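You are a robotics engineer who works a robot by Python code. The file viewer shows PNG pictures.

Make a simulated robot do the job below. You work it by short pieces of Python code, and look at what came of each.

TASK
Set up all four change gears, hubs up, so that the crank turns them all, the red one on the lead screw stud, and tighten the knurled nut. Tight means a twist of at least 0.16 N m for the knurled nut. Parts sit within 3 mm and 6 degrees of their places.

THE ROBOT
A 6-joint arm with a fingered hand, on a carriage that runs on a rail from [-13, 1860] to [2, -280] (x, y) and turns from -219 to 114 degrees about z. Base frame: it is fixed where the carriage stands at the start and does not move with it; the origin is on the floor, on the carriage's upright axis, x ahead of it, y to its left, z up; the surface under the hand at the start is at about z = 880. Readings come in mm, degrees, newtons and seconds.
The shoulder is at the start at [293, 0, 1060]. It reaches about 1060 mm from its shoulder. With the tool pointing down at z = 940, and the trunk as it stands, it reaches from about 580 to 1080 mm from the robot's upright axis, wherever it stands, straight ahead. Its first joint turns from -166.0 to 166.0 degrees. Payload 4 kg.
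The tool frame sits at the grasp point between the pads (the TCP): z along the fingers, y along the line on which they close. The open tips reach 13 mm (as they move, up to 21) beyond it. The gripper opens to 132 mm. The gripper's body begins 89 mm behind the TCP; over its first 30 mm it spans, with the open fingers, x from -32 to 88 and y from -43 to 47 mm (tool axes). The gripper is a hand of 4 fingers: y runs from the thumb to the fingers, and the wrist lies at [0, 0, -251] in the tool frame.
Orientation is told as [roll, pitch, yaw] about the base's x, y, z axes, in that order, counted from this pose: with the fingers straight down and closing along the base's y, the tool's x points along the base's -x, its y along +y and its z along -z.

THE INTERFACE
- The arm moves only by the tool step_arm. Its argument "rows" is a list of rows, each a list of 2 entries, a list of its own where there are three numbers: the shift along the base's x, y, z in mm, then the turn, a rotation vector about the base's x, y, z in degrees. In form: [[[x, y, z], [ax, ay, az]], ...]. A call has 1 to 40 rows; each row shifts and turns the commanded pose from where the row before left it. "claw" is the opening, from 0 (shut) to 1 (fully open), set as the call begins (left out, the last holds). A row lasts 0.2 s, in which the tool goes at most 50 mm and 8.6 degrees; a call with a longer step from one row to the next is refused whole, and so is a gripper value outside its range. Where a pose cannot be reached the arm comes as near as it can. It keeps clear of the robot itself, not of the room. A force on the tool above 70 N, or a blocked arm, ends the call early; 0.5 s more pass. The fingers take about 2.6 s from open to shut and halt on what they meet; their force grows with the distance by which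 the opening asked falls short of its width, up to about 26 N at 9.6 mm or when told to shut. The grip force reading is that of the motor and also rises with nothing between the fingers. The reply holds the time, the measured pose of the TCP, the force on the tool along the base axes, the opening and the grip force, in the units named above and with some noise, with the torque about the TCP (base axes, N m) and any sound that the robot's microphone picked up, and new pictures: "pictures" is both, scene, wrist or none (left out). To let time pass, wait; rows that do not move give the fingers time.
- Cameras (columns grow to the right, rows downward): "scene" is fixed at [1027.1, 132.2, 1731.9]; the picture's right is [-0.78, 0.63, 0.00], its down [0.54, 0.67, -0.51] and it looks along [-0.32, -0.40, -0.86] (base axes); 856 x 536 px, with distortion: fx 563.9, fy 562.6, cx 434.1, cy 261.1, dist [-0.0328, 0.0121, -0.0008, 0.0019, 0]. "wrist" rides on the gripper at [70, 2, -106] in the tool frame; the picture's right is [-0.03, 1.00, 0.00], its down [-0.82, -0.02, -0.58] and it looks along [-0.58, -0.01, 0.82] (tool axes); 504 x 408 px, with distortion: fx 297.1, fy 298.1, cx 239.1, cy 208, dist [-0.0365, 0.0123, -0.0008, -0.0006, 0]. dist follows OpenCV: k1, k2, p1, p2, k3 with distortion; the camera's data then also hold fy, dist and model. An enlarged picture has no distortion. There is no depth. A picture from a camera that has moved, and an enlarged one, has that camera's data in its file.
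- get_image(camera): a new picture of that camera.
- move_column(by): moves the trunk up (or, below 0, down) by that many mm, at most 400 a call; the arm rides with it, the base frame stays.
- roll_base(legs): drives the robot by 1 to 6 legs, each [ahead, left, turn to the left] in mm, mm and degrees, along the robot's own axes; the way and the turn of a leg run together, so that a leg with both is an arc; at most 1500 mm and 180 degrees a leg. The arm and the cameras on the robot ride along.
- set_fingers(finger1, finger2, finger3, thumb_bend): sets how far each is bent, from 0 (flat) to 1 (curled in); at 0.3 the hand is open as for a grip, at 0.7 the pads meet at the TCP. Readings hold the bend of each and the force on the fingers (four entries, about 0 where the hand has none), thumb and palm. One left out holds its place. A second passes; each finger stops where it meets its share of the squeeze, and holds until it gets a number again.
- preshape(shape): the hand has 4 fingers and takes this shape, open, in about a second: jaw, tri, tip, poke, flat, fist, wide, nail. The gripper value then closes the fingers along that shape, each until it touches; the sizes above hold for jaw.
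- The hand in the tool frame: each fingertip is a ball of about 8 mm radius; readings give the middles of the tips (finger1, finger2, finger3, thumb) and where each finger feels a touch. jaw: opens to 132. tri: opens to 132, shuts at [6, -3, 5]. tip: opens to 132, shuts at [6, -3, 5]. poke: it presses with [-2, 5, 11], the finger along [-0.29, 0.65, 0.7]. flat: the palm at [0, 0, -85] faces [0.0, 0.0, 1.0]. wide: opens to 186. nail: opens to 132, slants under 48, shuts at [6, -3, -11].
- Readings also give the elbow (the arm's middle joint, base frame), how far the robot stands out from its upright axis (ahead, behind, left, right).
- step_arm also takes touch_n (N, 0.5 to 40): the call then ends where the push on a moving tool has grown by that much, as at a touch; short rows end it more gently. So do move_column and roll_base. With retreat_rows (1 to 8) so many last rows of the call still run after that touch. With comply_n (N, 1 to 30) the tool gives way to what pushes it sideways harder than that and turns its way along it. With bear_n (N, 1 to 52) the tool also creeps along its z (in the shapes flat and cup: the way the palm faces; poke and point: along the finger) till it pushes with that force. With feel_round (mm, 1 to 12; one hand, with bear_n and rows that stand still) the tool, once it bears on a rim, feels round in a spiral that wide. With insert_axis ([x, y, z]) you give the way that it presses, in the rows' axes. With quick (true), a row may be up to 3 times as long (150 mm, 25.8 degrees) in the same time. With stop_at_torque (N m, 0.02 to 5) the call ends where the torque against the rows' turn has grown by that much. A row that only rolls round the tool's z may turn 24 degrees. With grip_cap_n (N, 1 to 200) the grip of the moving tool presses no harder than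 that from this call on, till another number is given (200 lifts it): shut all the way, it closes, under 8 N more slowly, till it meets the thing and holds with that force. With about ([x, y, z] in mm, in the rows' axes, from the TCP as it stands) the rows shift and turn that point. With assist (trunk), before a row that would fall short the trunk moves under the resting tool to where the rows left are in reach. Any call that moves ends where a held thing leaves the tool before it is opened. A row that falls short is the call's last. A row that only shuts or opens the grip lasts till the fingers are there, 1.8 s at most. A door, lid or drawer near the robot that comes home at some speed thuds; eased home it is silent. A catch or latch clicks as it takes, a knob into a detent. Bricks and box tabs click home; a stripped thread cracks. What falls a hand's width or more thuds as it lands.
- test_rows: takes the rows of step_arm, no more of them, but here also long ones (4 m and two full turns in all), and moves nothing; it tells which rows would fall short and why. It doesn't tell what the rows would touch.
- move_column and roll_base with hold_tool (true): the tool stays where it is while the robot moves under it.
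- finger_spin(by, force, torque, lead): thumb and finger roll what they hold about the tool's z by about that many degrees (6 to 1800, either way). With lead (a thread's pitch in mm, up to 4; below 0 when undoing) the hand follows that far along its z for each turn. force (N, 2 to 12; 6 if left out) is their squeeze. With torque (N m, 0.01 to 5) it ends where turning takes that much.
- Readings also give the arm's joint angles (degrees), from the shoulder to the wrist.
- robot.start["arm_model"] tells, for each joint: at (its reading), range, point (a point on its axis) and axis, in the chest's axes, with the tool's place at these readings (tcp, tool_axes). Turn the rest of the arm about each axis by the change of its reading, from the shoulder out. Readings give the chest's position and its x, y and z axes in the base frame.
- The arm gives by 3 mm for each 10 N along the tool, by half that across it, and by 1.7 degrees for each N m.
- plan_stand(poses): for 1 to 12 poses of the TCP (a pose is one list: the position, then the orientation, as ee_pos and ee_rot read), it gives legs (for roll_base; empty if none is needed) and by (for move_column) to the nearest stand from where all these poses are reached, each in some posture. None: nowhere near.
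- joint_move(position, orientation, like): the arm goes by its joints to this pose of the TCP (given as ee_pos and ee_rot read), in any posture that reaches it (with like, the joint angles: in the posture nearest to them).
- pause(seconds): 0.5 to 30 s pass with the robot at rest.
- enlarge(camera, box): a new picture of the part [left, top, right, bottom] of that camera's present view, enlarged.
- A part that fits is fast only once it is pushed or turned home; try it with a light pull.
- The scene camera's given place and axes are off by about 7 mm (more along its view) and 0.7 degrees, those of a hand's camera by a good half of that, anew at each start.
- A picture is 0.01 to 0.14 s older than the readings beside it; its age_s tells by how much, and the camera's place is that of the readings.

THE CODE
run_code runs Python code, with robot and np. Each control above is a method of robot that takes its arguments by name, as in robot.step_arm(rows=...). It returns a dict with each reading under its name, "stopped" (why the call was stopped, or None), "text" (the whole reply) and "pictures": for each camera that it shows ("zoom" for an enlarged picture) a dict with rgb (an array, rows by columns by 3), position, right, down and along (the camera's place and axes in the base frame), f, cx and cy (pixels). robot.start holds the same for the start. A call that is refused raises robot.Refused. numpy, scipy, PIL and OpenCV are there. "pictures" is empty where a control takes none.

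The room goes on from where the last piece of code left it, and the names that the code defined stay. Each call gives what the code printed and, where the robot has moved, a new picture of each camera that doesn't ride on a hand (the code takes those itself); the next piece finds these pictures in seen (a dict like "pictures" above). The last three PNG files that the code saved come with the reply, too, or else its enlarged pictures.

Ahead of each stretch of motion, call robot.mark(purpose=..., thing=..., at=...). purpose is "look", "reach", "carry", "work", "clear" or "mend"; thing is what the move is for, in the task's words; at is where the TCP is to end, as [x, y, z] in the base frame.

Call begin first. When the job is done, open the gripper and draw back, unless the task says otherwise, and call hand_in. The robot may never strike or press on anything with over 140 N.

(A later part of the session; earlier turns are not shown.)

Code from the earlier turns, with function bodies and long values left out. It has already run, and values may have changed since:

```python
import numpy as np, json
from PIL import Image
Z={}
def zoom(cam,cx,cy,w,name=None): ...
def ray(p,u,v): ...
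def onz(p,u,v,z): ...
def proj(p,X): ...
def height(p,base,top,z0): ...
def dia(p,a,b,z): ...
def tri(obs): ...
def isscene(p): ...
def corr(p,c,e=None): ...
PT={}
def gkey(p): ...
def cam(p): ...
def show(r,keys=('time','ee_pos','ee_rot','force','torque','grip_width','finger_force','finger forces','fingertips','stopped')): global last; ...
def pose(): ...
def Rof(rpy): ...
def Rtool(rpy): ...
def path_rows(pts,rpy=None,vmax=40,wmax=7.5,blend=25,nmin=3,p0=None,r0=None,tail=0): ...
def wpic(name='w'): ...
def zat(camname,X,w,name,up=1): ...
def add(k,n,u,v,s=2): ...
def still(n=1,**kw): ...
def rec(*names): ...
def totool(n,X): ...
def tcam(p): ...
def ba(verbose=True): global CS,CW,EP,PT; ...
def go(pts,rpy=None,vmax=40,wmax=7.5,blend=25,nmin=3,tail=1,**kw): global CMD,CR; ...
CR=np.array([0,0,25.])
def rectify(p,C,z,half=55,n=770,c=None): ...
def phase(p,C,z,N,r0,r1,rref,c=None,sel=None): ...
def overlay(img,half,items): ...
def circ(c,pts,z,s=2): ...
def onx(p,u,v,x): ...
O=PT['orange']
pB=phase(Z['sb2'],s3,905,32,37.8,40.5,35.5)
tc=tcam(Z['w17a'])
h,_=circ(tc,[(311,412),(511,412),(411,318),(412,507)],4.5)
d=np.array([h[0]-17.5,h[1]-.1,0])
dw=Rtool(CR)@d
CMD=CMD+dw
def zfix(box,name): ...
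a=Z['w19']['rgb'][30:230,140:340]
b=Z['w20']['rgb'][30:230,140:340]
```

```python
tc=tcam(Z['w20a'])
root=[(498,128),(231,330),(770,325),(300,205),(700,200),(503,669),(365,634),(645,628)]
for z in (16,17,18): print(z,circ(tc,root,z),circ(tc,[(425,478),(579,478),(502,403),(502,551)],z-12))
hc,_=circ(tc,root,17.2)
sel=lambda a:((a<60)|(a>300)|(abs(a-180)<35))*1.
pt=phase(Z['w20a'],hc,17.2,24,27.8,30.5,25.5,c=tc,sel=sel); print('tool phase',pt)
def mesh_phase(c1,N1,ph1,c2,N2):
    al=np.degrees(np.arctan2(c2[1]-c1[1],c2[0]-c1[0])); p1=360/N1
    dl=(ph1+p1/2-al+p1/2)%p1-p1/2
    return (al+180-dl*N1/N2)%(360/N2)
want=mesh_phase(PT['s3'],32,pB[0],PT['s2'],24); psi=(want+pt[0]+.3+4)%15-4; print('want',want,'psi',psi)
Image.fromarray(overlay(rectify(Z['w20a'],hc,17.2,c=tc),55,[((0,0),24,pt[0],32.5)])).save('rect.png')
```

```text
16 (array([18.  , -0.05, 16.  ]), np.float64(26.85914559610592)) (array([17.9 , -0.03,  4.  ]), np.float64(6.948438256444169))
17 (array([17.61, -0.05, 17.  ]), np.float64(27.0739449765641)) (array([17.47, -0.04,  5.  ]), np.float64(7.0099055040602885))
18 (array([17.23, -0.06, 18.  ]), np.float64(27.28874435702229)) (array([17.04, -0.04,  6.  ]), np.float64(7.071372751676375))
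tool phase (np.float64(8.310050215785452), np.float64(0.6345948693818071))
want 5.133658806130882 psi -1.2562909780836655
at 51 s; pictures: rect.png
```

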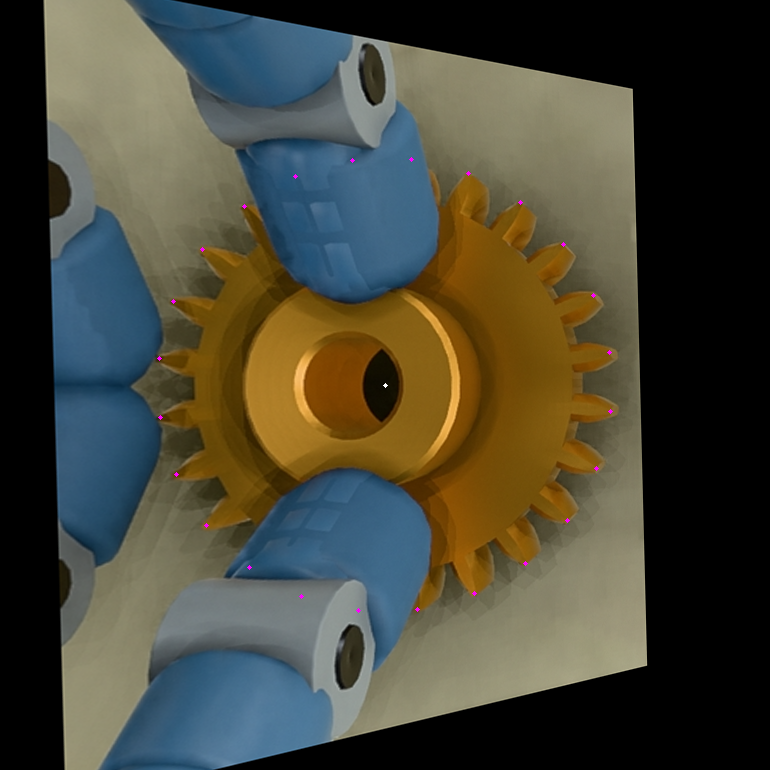

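```python
s2=PT['s2']; yaw=[0,0,psi]; tx=Rtool(yaw)[:,0]
T=np.array([s2[0]+1.8,s2[1]-.1,961])-tx*17.7
robot.mark(purpose='carry',thing='orange gear',at=[T[0],T[1],922])
H=T-tx*40
r=go([CMD+[-25,-25,45],H],yaw,vmax=36,blend=40,tail=2)
wpic('w21'); zfix([130,0,350,178],'w21a'); zfix([130,40,350,218],'w21b')
for k in ('s1','s2','s3','s4','scC'): print(k,proj(cam(Z['w21']),PT[k])*2,proj(cam(Z['w21a']),PT[k])*2)
```

```text
time: 53.6 | ee_pos: [688.8, -175.4, 961.3] | ee_rot: [0.2, 0.0, -1.3] | force: [0.1, 0.4, -2.2] | torque: [0.01, 0.0, 0.03] | grip_width: 17.0 | finger_force: 25.3 | finger forces: [23.1, 0.0, 0.0, 0.1, 23.0, 0.0] | fingertips: [[17.8, 18.0, 5.1], [-18.4, 4.7, 3.7], [-18.3, -4.5, 2.8], [18.2, -18.2, 4.3]] | stopped: None
   >> mean force: [-0.01, -0.43, -2.33] / touch: [[18.9, 14.0, 5.3], -, -, [17.0, -14.2, 4.0]] / joints allow a turn about the tool's z of: [280.0, -60.0]
s1 [[654.35 164.93]] [[899.  382.1]]
s2 [[463.7   53.07]] [[466.11 127.07]]
s3 [[184.23 215.13]] [[-169.72  494.94]]
s4 [[-214.14  125.28]] [[-1097.34   283.27]]
scC [[742.39 305.09]] [[1098.61  699.38]]
at 54 s; pictures: scene, w21.png, w21a.png, w21b.png
```

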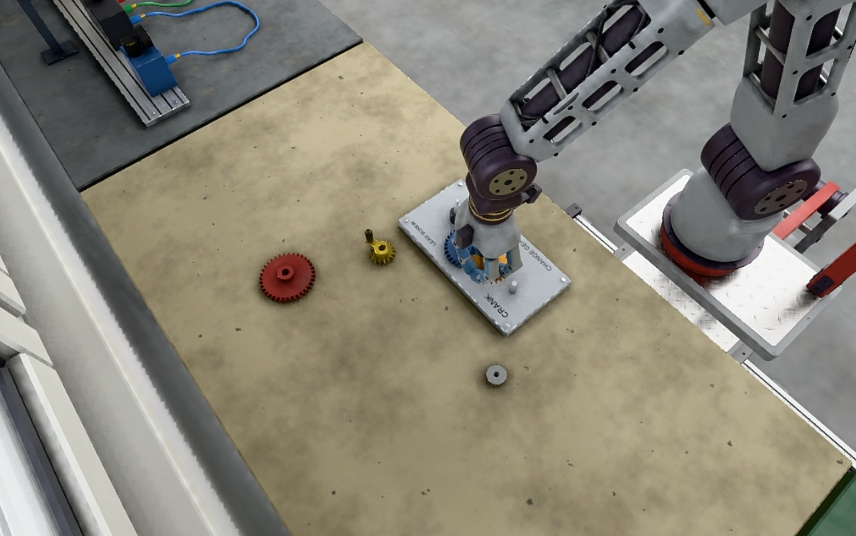

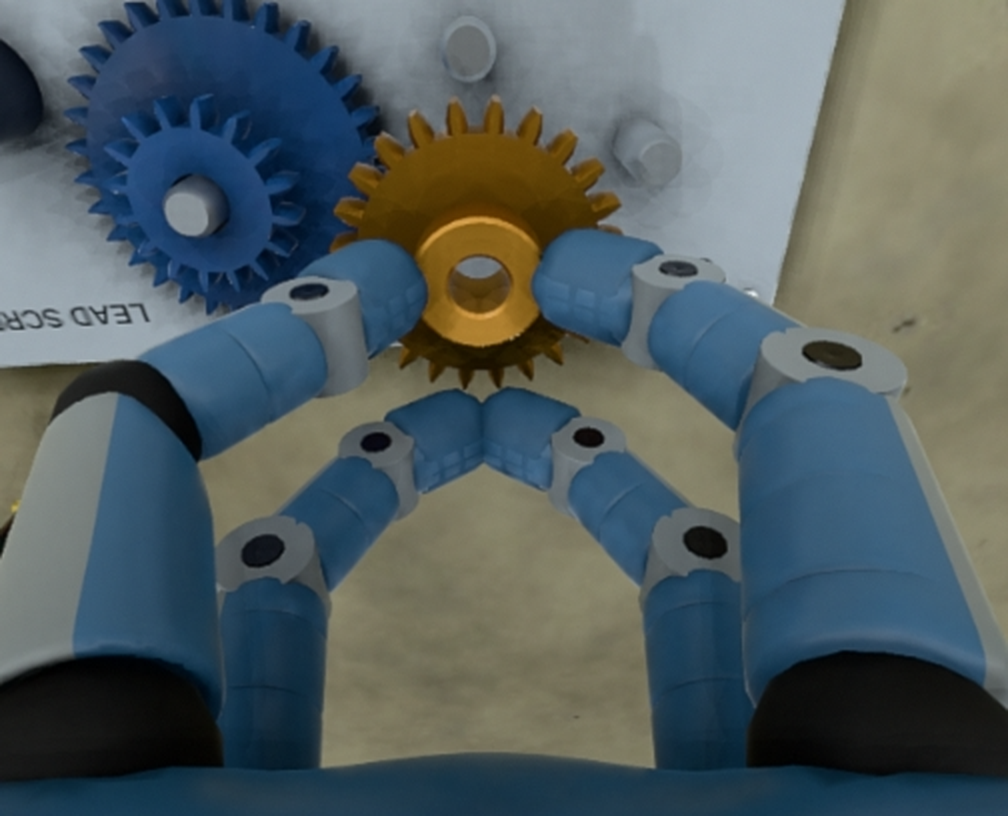

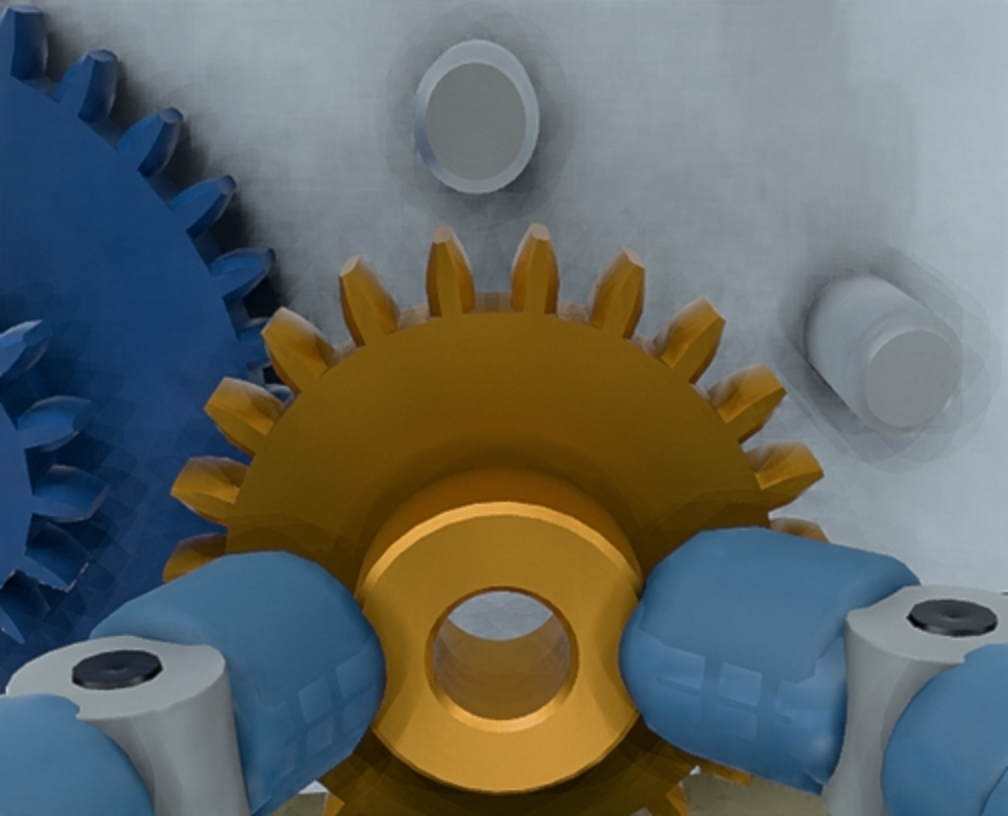

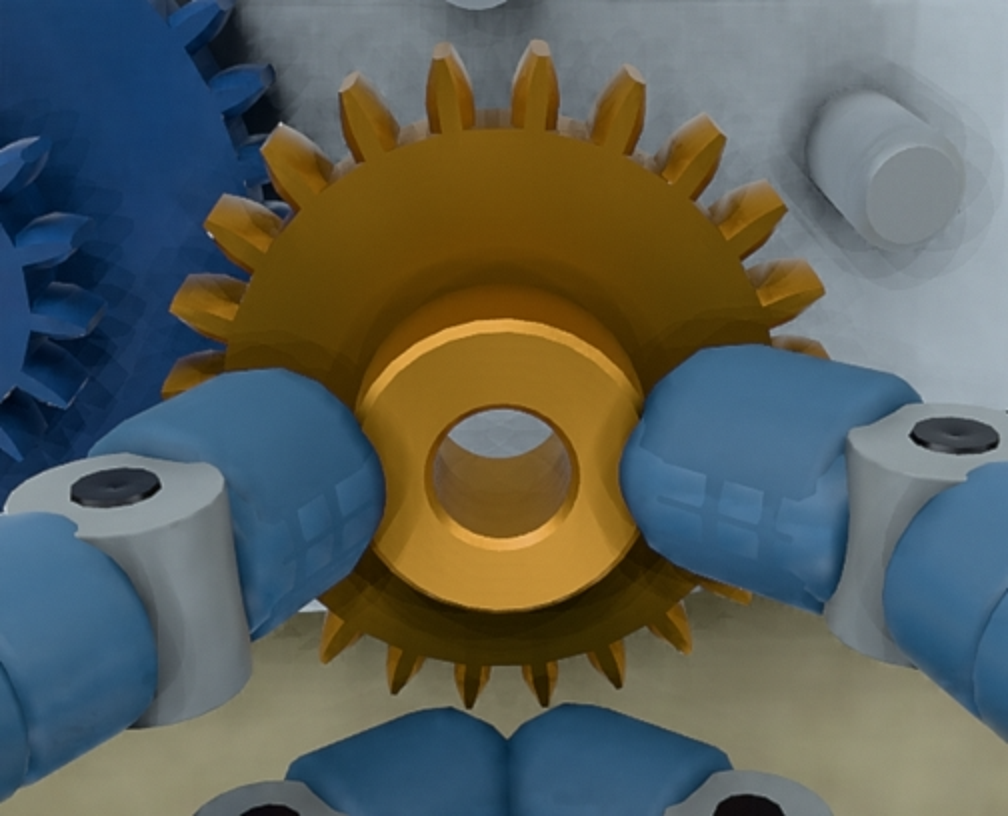

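```python
add('s2','w21a',475,119); add('s1','w21a',911,379.5); add('s3','w21',186,212.5)
zfix([10,0,220,170],'w21c')
ba(False)
c=cam(Z['w21b']); camz=c['position'][2]; print('cam',c['position'],c['position']-CMD)
root=[(498,128),(229,330),(770,325),(298,207),(700,200),(505,665),(367,632),(647,626)]
for z in (943,944,945,946): print(z,circ(c,root,z),circ(c,[(425,478),(579,478),(502,404),(502,551)],z+12))
hz=944.3; hc,_=circ(c,root,hz)
selw=lambda a:((abs(a-180)<60)|(a<35)|(a>325))*1.
print('orange world phase',phase(Z['w21b'],hc,hz,24,27.8,30.5,25.5,sel=selw),'want',want)
pB2=phase(Z['w21c'],PT['s3'],904.9,32,37.8,40.5,35.5,sel=lambda a:((a>100)&(a<270))*1.); print('blue',pB2,pB)
print(PT['s2'],circ(cam(Z['w21a']),[(426,119),(524,119),(476,62),(474,177)],PT['s2'][2]))
```

```text
cost 23.7 CS [-0.68  0.11  9.95 -0.06 -0.3   0.12] CW [-0.3   2.58 -0.21  0.13  0.12  0.13]
cam [ 621.23 -170.6  1069.3 ] [-67.46   4.09 108.3 ]
943 (array([ 669.35, -172.39,  943.  ]), np.float64(27.01050847447433)) (array([ 669.76, -172.38,  955.  ]), np.float64(7.00063851780342))
944 (array([ 668.97, -172.38,  944.  ]), np.float64(26.79665041670104)) (array([ 669.34, -172.37,  956.  ]), np.float64(6.9393911775516))
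945 (array([ 668.59, -172.36,  945.  ]), np.float64(26.582792358953238)) (array([ 668.91, -172.35,  957.  ]), np.float64(6.878143837273743))
946 (array([ 668.21, -172.35,  946.  ]), np.float64(26.368934301192912)) (array([ 668.49, -172.34,  958.  ]), np.float64(6.816896497037456))
orange world phase (np.float64(6.021293310677906), np.float64(0.7955929902181742)) want 5.133658806130882
blue (np.float64(8.13069668519964), np.float64(0.859322932962994)) (np.float64(7.899607632952183), np.float64(0.9062021772409883))
[ 629.72 -172.81  922.64] (array([ 629.78, -172.82,  922.64]), np.float64(4.57029233231639))
at 54 s; pictures: w21c.png
```

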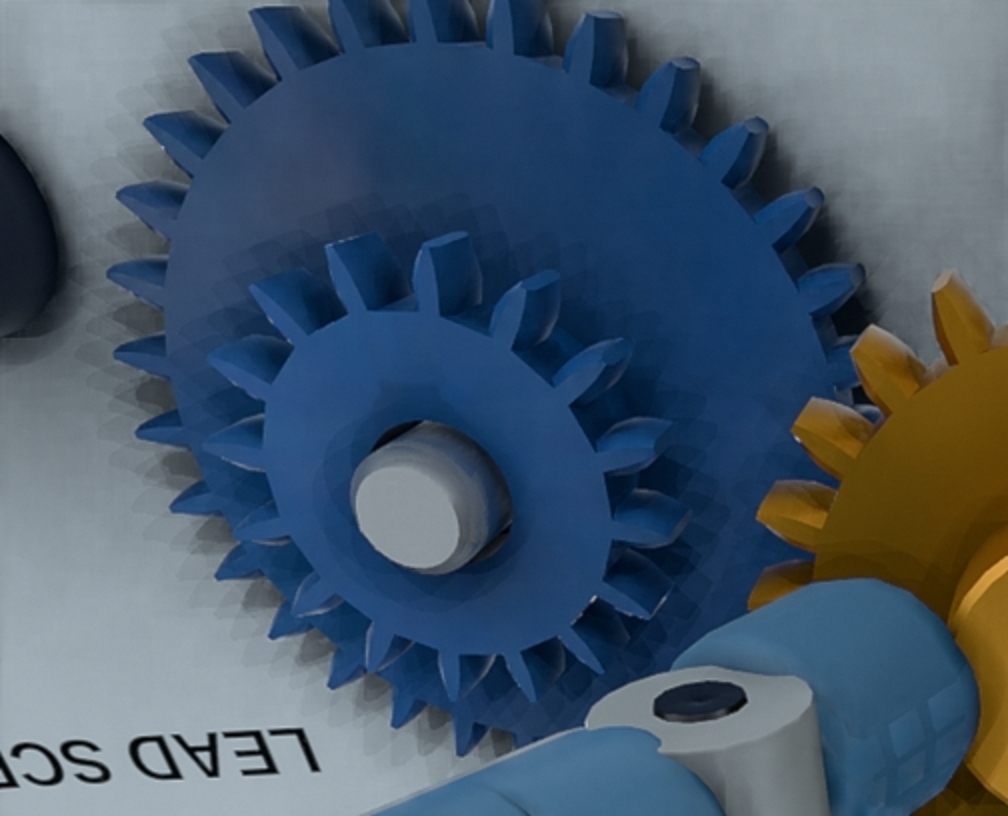

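```python
T=CMD+np.array([-39.35,-.4-.34,0]); yaw=[0,0,psi-1.1]
robot.mark(purpose='carry',thing='orange gear',at=[T[0],T[1],922])
r=go([[T[0],T[1],959],[T[0],T[1],953.5]],yaw,vmax=16,blend=4,tail=1)
r=go([[T[0],T[1],920.5]],vmax=4,touch_n=8,tail=0)
print(CMD)
wpic('w22'); zfix([100,20,380,246],'w22a'); zat('scene',s2,130,'hand');
```

```text
time: 55.0 | ee_pos: [649.8, -174.5, 955.0] | ee_rot: [-0.1, 0.2, -2.5] | force: [-1.1, 0.2, -1.3] | torque: [-0.01, -0.06, 0.02] | grip_width: 16.5 | finger_force: 26.3 | finger forces: [23.0, 0.0, 0.1, 0.0, 23.0, 0.0] | fingertips: [[17.8, 18.0, 5.1], [-18.4, 4.7, 3.7], [-18.3, -4.5, 2.8], [20.1, -18.2, 4.0]] | stopped: None
   >> touch: [[19.2, 14.3, 4.5], -, -, [18.4, -14.3, 3.4]] / joints allow a turn about the tool's z of: [280.0, -60.0]
time: 57.5 | ee_pos: [649.8, -174.9, 921.7] | ee_rot: [0.0, 0.2, -2.5] | force: [1.9, -0.2, -1.6] | torque: [0.03, -0.05, 0.01] | grip_width: 16.7 | finger_force: 26.0 | finger forces: [23.8, 0.0, 0.0, 0.0, 23.3, 0.0] | fingertips: [[17.8, 18.0, 5.1], [-18.4, 4.7, 3.7], [-18.3, -4.5, 2.8], [20.1, -18.2, 4.0]] | stopped: None
   >> touch: [[19.2, 13.5, 4.5], -, -, [18.4, -14.2, 3.2]] / joints allow a turn about the tool's z of: [280.0, -60.0]
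[ 649.34 -175.43  920.5 ]
at 58 s; pictures: scene, w22.png, w22a.png, hand.png
```

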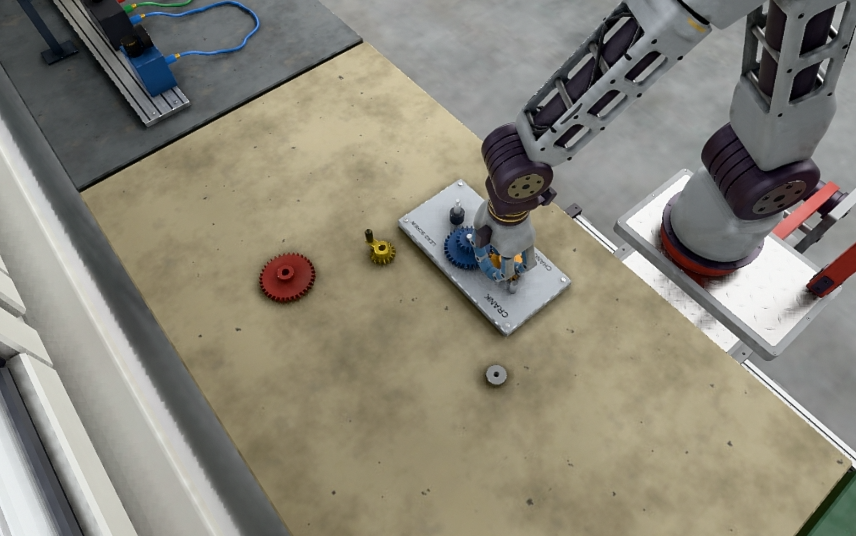

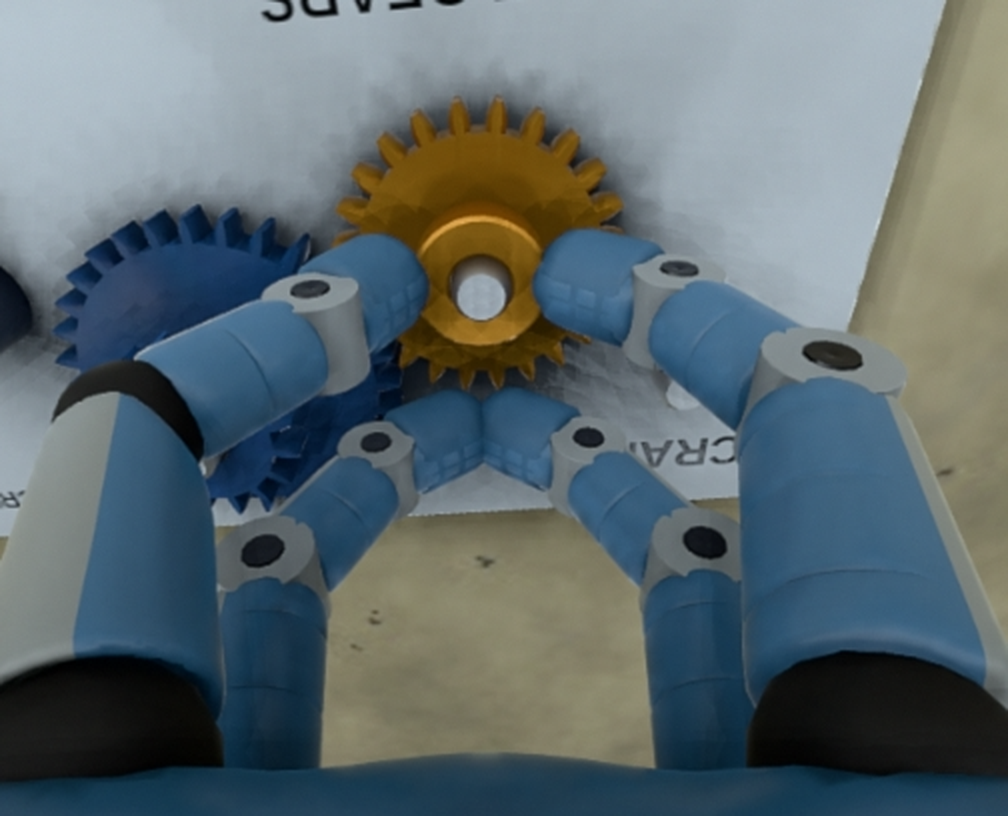

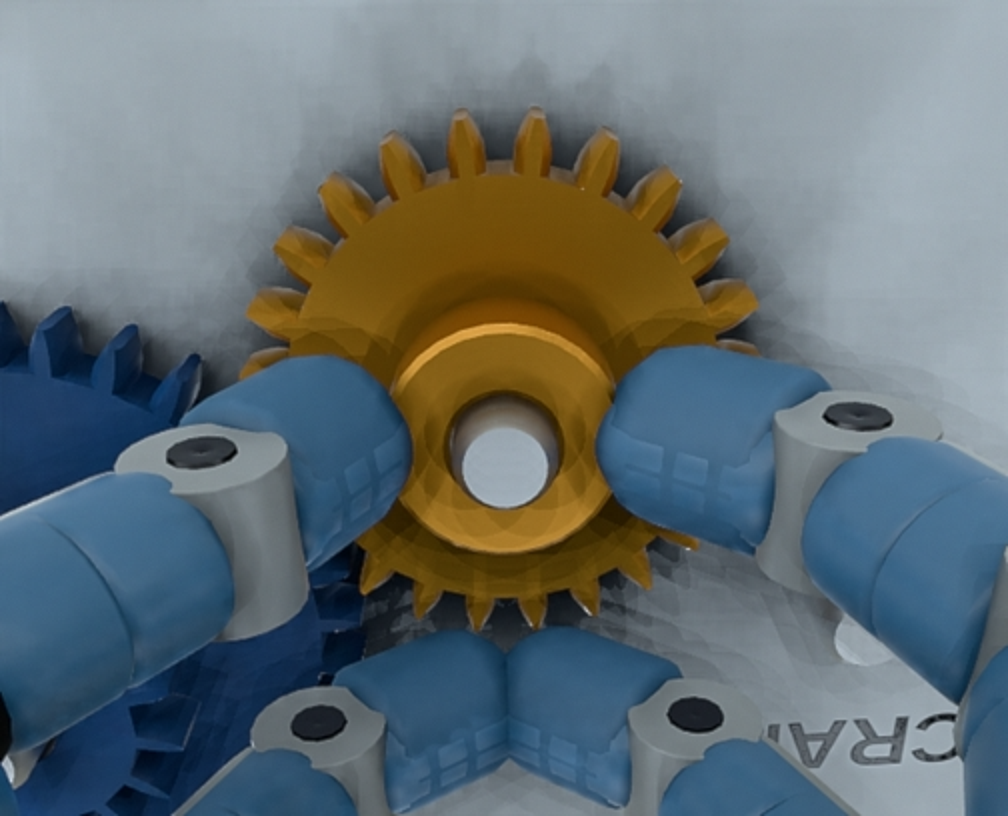

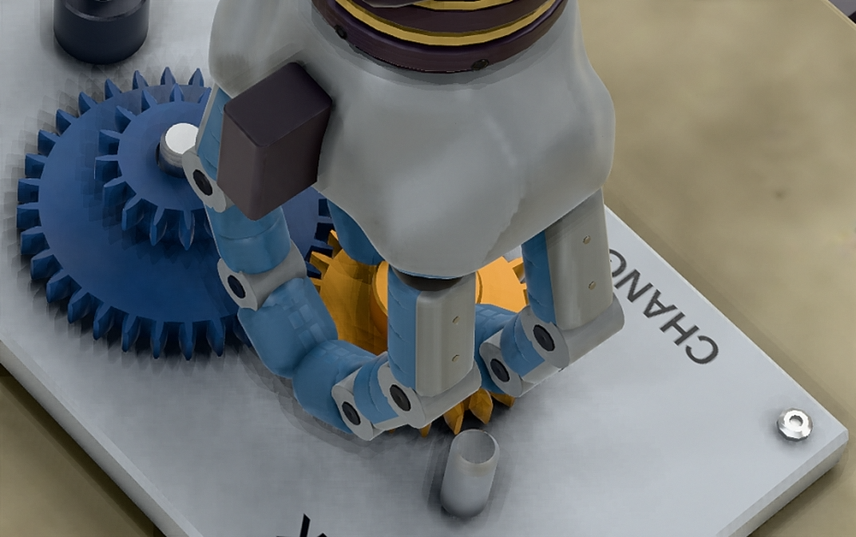

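```python
print(last['bend'])
robot.mark(purpose='clear',thing='orange gear',at=[CMD[0],CMD[1],965])
r=show(robot.set_fingers(finger1=0.6,thumb_bend=0.6)); print(r['bend'])
```

```text
[0.64, 0.72, 0.72, 0.63]
time: 58.6 | ee_pos: [648.7, -174.4, 922.1] | ee_rot: [-0.1, 0.2, -2.5] | force: [0.1, 0.0, -0.2] | torque: [-0.03, 0.02, 0.0] | grip_width: 34.5 | finger_force: 0.1 | finger forces: [0.1, 0.0, 0.1, 0.0, 0.0, 0.0] | fingertips: [[18.3, 25.8, 4.4], [-18.4, 4.7, 3.7], [-18.3, -4.5, 2.8], [18.9, -25.4, 4.4]] | stopped: None
   >> mean force: [-0.02, 0.36, -0.58]
[0.6, 0.72, 0.72, 0.59]
at 59 s; pictures: scene
```

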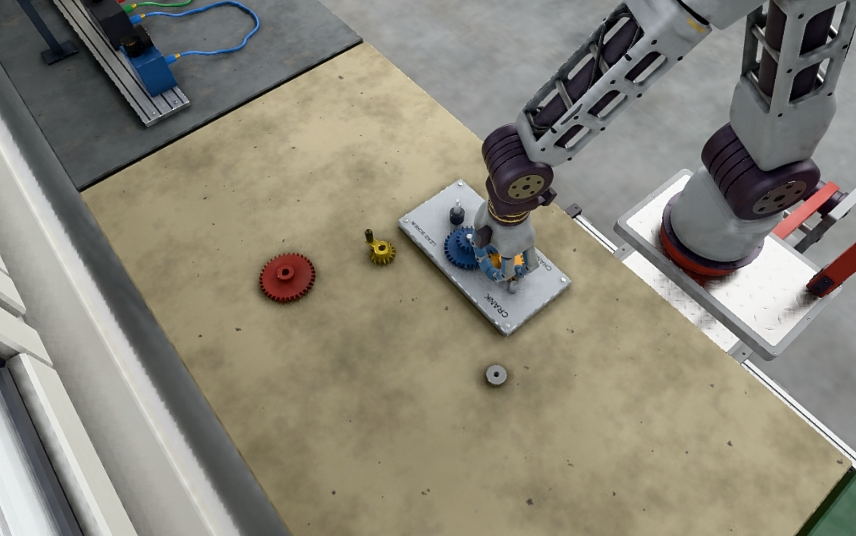

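```python
Y=PT['yellow']; hd=PT['handle']-Y; ang=np.degrees(np.arctan2(hd[1],hd[0])); print(ang)
yaw=[0,0,round(ang)]; tx=Rtool(yaw)[:,0]
G=np.array([Y[0]+.8,Y[1]-.8,906])+tx*18.3
r=go([CMD+[0,0,32]],vmax=20,nmin=2,tail=0)
robot.mark(purpose='reach',thing='yellow crank gear',at=list(G))
r=go([CMD+[12,-10,18],[G[0],G[1],968],[G[0],G[1],930]],yaw,vmax=40,wmax=8.3,blend=22,tail=2,claw=0.31)
wpic('w23'); zat('wrist',Y,150,'w23a'); print(proj(cam(Z['w23a']),Y)*2)
zat('scene',(PT['s2']*2+PT['s3'])/3-[0,0,15],130,'sb');
```

```text
-74.14875772264472
time: 59.4 | ee_pos: [650.3, -174.4, 952.8] | ee_rot: [-0.1, 0.1, -2.5] | force: [0.1, -0.1, 0.6] | torque: [0.01, -0.04, 0.01] | grip_width: 34.0 | finger_force: 0.0 | finger forces: [0.0, 0.1, 0.1, 0.0, 0.0, 0.0] | fingertips: [[17.9, 24.4, 5.2], [-18.4, 4.7, 3.7], [-18.3, -4.5, 2.8], [18.9, -25.4, 4.4]] | stopped: None
   >> joints allow a turn about the tool's z of: [280.0, -60.0]
time: 62.1 | ee_pos: [768.5, -314.7, 928.5] | ee_rot: [0.0, 0.3, -74.1] | force: [-0.9, 0.2, 0.7] | torque: [-0.01, -0.01, 0.02] | grip_width: 40.5 | finger_force: 0.1 | finger forces: [0.0, 0.1, 0.0, 0.0, 0.0, 0.0] | fingertips: [[18.1, 27.7, 4.5], [-18.6, 28.2, 7.3], [-17.6, -28.6, 4.9], [18.8, -28.2, 5.4]] | stopped: None
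   >> mean force: [0.05, 0.02, -0.39] / joints allow a turn about the tool's z of: [220.0, -120.0]
[[504.91 412.65]]
at 62 s; pictures: scene, w23.png, w23a.png, sb.png
```

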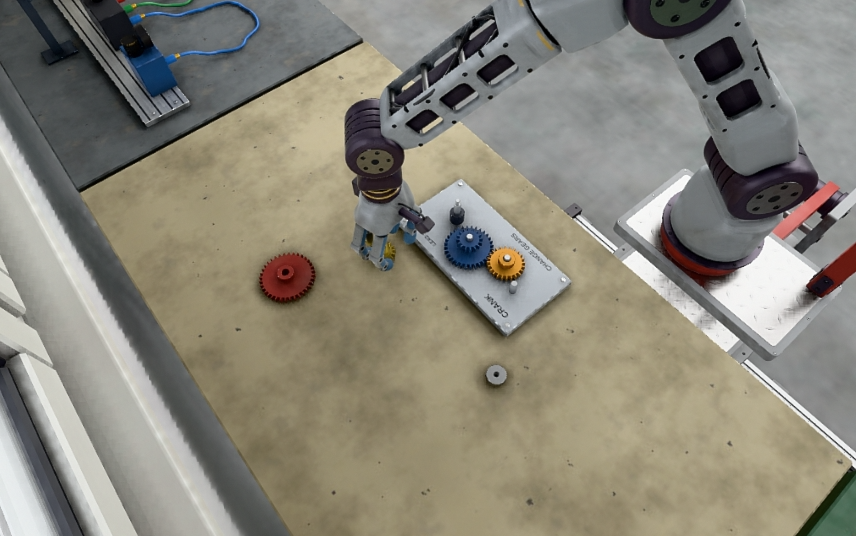

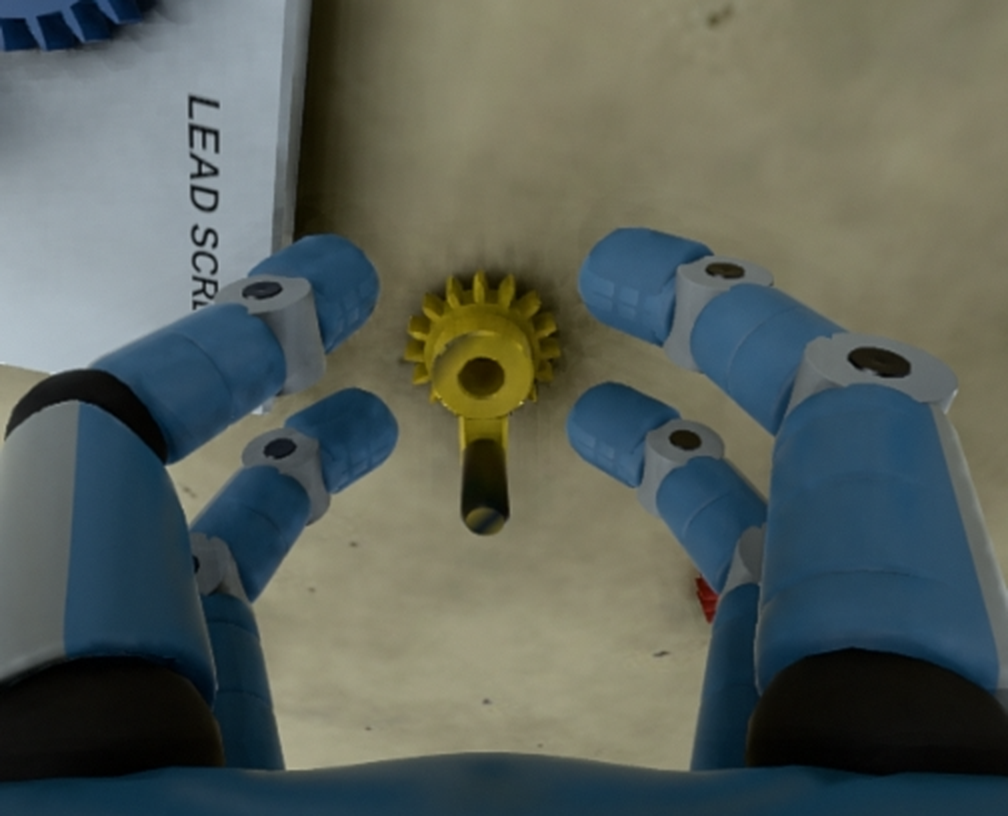

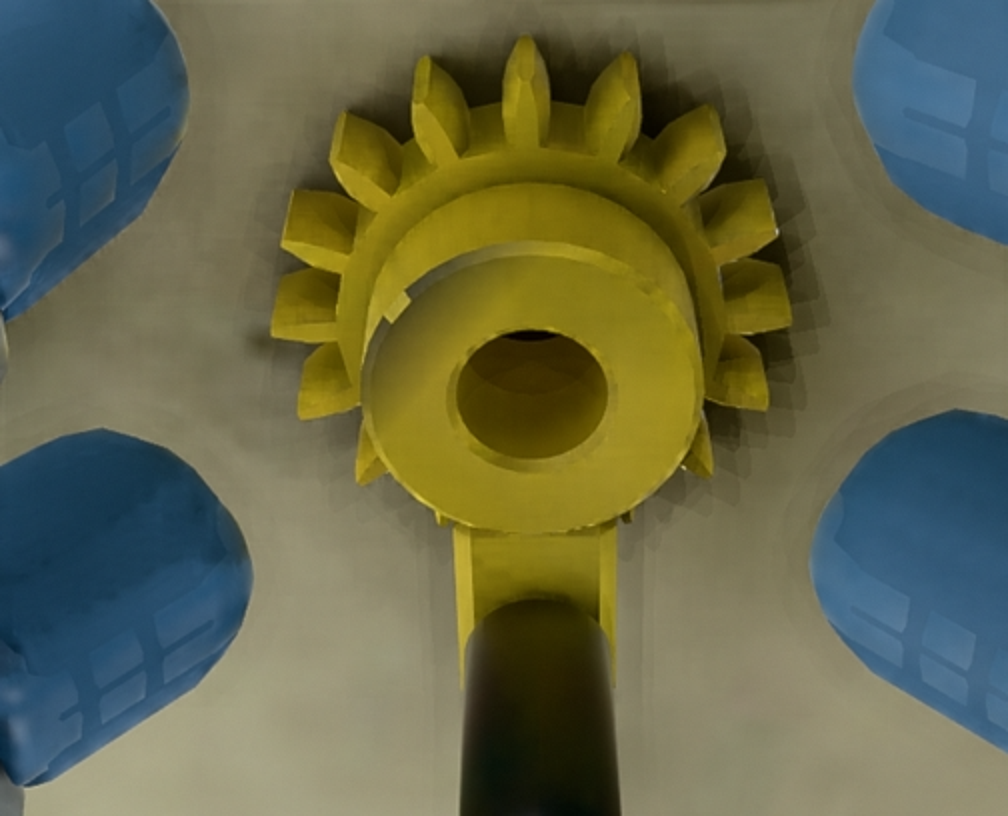

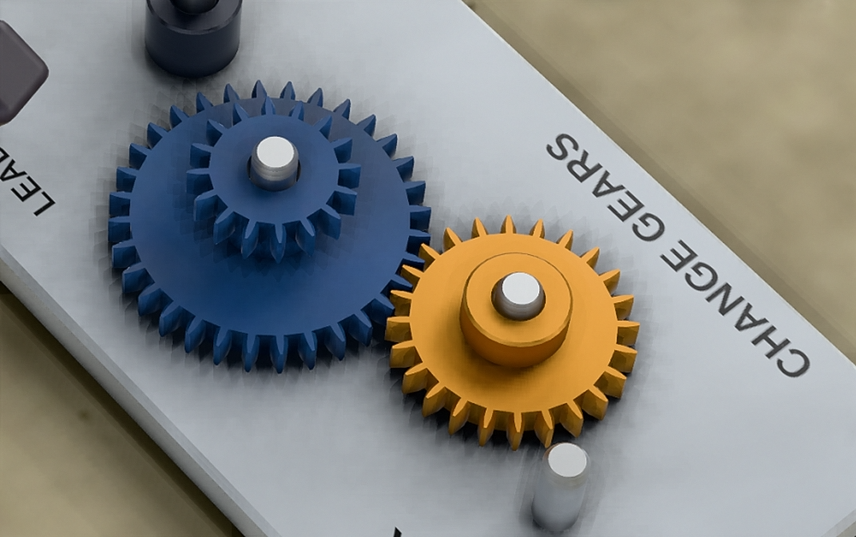

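```python
tc=tcam(Z['w23a'])
for z in (27,28,29,30): print(z,circ(tc,[(446,402),(618,398),(532,327),(532,472)],z),circ(tc,[(361,395),(704,385),(530,241)],z+.7),circ(tc,[(336,305),(723,297),(526,146),(378,210),(678,205)],z+12))
add('yellow','w23a',532,400); add('handle','w23',485.5,520)
ba()
print(cam(Z['w23'])['position']-CMD)
```

```text
27 (array([-17.87,   0.03,  27.  ]), np.float64(6.854191044199583)) (array([-17.73,   0.08,  27.7 ]), np.float64(13.785258600710126)) (array([-17.72,  -0.05,  39.  ]), np.float64(16.510686305673403))
28 (array([-18.49,   0.03,  28.  ]), np.float64(6.904573600978688)) (array([-18.34,   0.07,  28.7 ]), np.float64(13.886070085458778)) (array([-18.29,  -0.05,  40.  ]), np.float64(16.622212640786273))
29 (array([-19.11,   0.02,  29.  ]), np.float64(6.954956157757794)) (array([-18.95,   0.07,  29.7 ]), np.float64(13.986881570207416)) (array([-18.85,  -0.05,  41.  ]), np.float64(16.733738975899158))
30 (array([-19.72,   0.02,  30.  ]), np.float64(7.00533871453681)) (array([-19.56,   0.06,  30.7 ]), np.float64(14.087693054956079)) (array([-19.42,  -0.06,  42.  ]), np.float64(16.845265311012025))
cost 25.1 CS [-1.34  0.38  9.34 -0.09 -0.33  0.08] CW [-0.74  3.73  0.38  0.11  0.15  0.09]
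s1 [ 655.88 -129.46  922.78]; s2 [ 631.08 -172.97  922.77]; s3 [ 658.35 -237.72  935.21]; s4 [ 633.87 -297.98  951.36]; scA [ 578.36 -354.44  897.95]; scB [ 706.59 -353.7   897.98]; scC [704.81 -89.8  897.94]; scD [576.82 -90.84 897.93]; spacer [ 776.17 -191.    900.87]; nut [772.5  -40.07 893.17]; blue [ 893.91 -153.79  911.13]; orange [856.42  11.96 901.02]; k1 [ 755.55 -179.84  879.34]; yellow [ 774.55 -331.19  900.95]; red [ 929.68 -395.61  900.99]; handle [ 781.64 -356.4   929.08]; spacer2 [ 847.76 -227.18  900.8 ]
[50.09, 70.25, 65.04]
[-16.28  64.34 109.84]
at 62 s; pictures: none, as the robot has not moved
```

```python
G=CMD+Rtool(CR)@np.array([-.7,-.2,0]); G[2]=905.4
robot.mark(purpose='reach',thing='yellow crank gear',at=list(G))
r=go([G+[0,0,14],G],vmax=12,blend=6,tail=1)
zfix([150,130,330,276],'w24a')
tc=tcam(Z['w24a']); print(proj(tc,[[-18.5,0.2,4.7]])*2)
```

```text
time: 63.5 | ee_pos: [768.8, -314.5, 906.4] | ee_rot: [0.1, 0.3, -74.2] | force: [-0.2, -0.1, -0.8] | torque: [0.0, 0.0, 0.02] | grip_width: 40.5 | finger_force: 0.1 | finger forces: [0.0, 0.1, 0.0, 0.1, 0.0, 0.1] | fingertips: [[18.1, 27.7, 4.5], [-18.6, 28.2, 7.3], [-17.6, -28.6, 4.9], [18.8, -28.2, 5.4]] | stopped: None
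   >> joints allow a turn about the tool's z of: [220.0, -120.0]
[[514.12 475.03]]
at 63 s; pictures: scene, w24a.png
```

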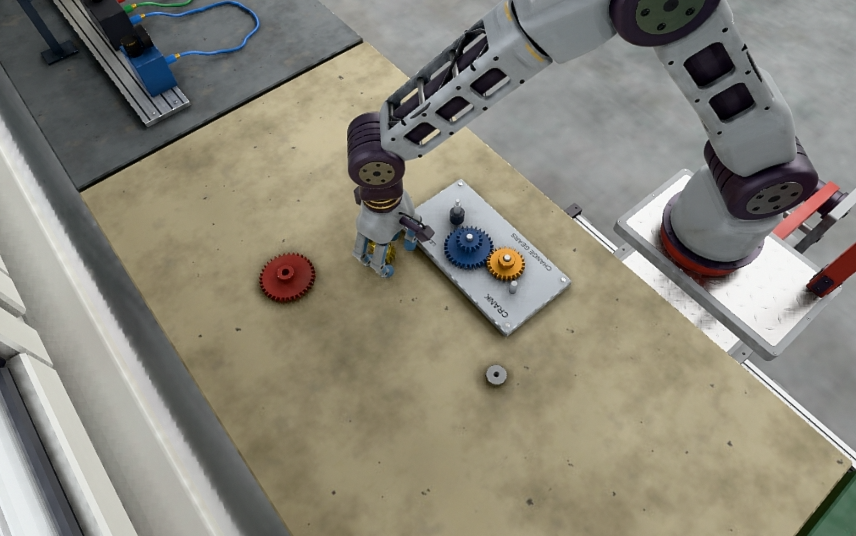

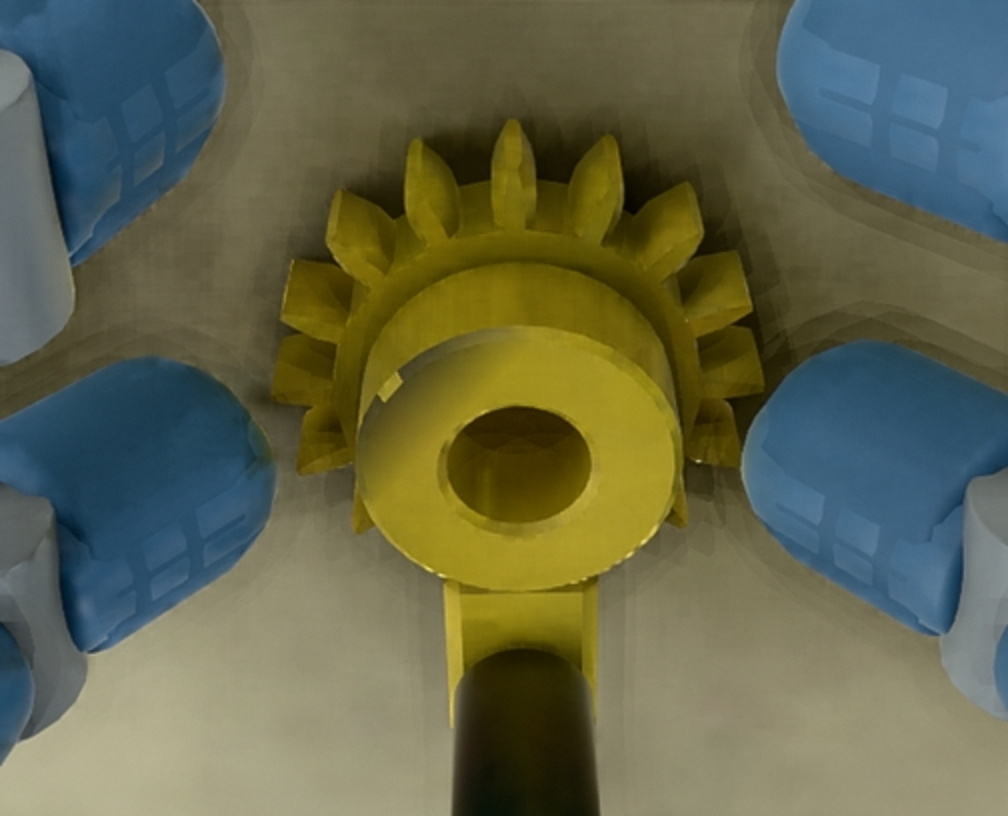

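```python
dw=Rtool(CR)@np.array([0,.5,0])
r=show(robot.step_arm(rows=[[list(dw),[0,0,0]]]+[[[0,0,0],[0,0,0]]]*9,claw=0)); CMD=CMD+dw
wpic('w25'); zfix([150,130,330,276],'w25a');
```

```text
time: 70.4 | ee_pos: [768.8, -314.4, 906.5] | ee_rot: [0.1, 0.4, -74.2] | force: [0.0, 0.3, -0.3] | torque: [0.02, 0.01, 0.0] | grip_width: 7.3 | finger_force: 25.3 | finger forces: [0.0, 22.6, 22.6, 0.0, 0.1, 0.1] | fingertips: [[17.9, 3.9, 4.1], [-17.3, 17.8, 3.9], [-17.7, -18.8, 4.2], [17.8, -5.0, 3.9]] | stopped: None
   >> mean force: [-0.24, -0.02, -0.49] / touch: [-, [-17.7, 12.3, 4.3], [-17.9, -15.6, 4.5], -] / joints allow a turn about the tool's z of: [220.0, -120.0]
at 72 s; pictures: scene, w25.png, w25a.png
```

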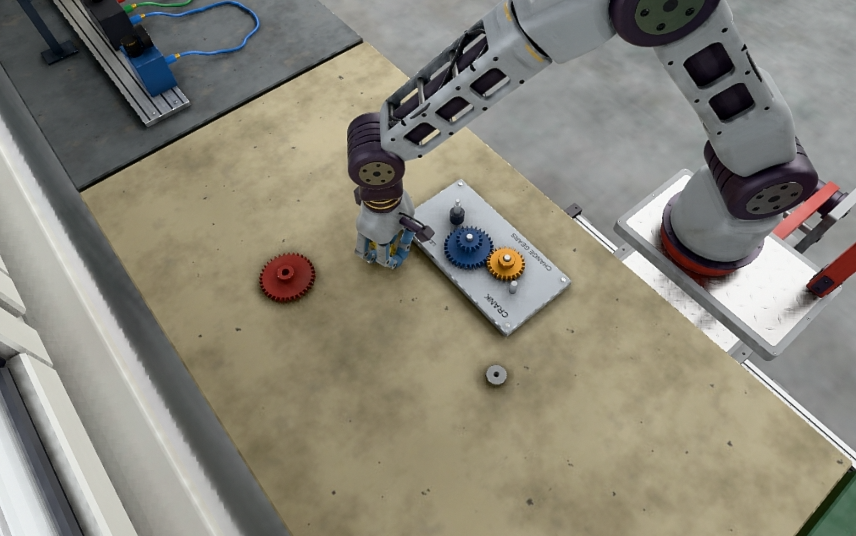

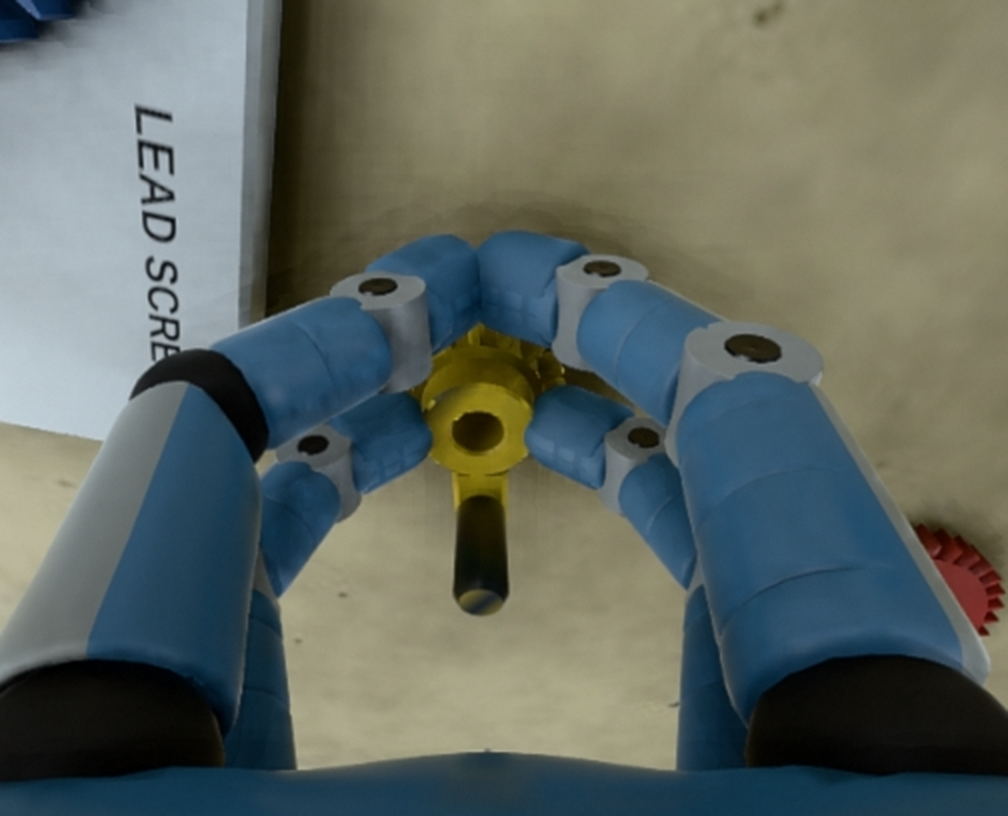

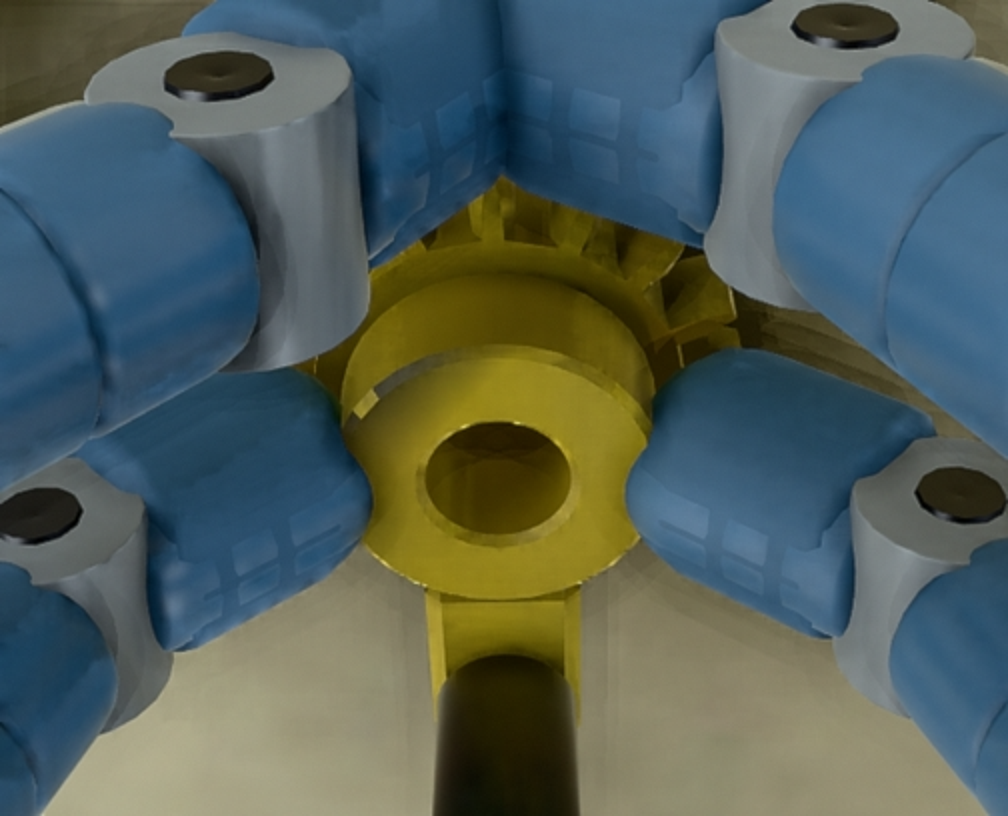

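```python
robot.mark(purpose='carry',thing='yellow crank gear',at=[PT['s1'][0]-5,PT['s1'][1]+17,922])
r=go([CMD+[0,0,10]],vmax=6,tail=2)
wpic('w26'); zfix([140,150,340,312],'w26a'); zat('scene',CMD-Rtool(CR)[:,0]*18,90,'hand')
pO=phase(Z['sb'],PT['s2'],905.3,24,27.8,30.5,25.5); pB=phase(Z['sb'],PT['s3'],905.3,32,37.8,40.5,35.5); pb=phase(Z['sb'],PT['s3'],927.3,16,17.8,20.5,15.5)
print(pO,pB,pb,'want yellow',mesh_phase(PT['s2'],24,pO[0],PT['s1'],16))
tc=tcam(Z['w23a']); hc=np.array([-19.1,0,41.3])
print('yellow tool phase before grip',phase(Z['w23a'],hc,41.3,16,17.8,20.5,15.8,c=tc,sel=lambda a:((a<100)|(a>260))*1.), 'handle',onz(tcam(Z['w23']),485.5/2-.25,520/2-.25,29.3-28.1))
```

```text
time: 73.8 | ee_pos: [769.7, -314.8, 915.2] | ee_rot: [0.1, 0.4, -74.2] | force: [0.9, 0.1, -1.0] | torque: [0.02, 0.03, 0.01] | grip_width: 7.3 | finger_force: 25.6 | finger forces: [0.0, 22.7, 22.6, 0.0, 0.1, 0.1] | fingertips: [[17.9, 3.9, 4.1], [-17.3, 17.8, 3.9], [-17.7, -18.8, 4.2], [17.8, -5.0, 3.9]] | stopped: None
   >> mean force: [0.13, 0.04, -0.49] / touch: [-, [-18.6, 11.7, 4.0], [-18.5, -15.2, 4.4], -] / joints allow a turn about the tool's z of: [220.0, -120.0]
(np.float64(4.518714724515509), np.float64(0.9445242560653738)) (np.float64(8.216426735099029), np.float64(0.8968060398070787)) (np.float64(8.189484101151967), np.float64(0.8654365652882616)) want yellow 20.25770625150858
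yellow tool phase before grip (np.float64(20.747534109184578), np.float64(0.12931419911474704)) handle [-44.65  -0.05   1.2 ]
at 77 s; pictures: scene, w26.png, w26a.png, hand.png
```

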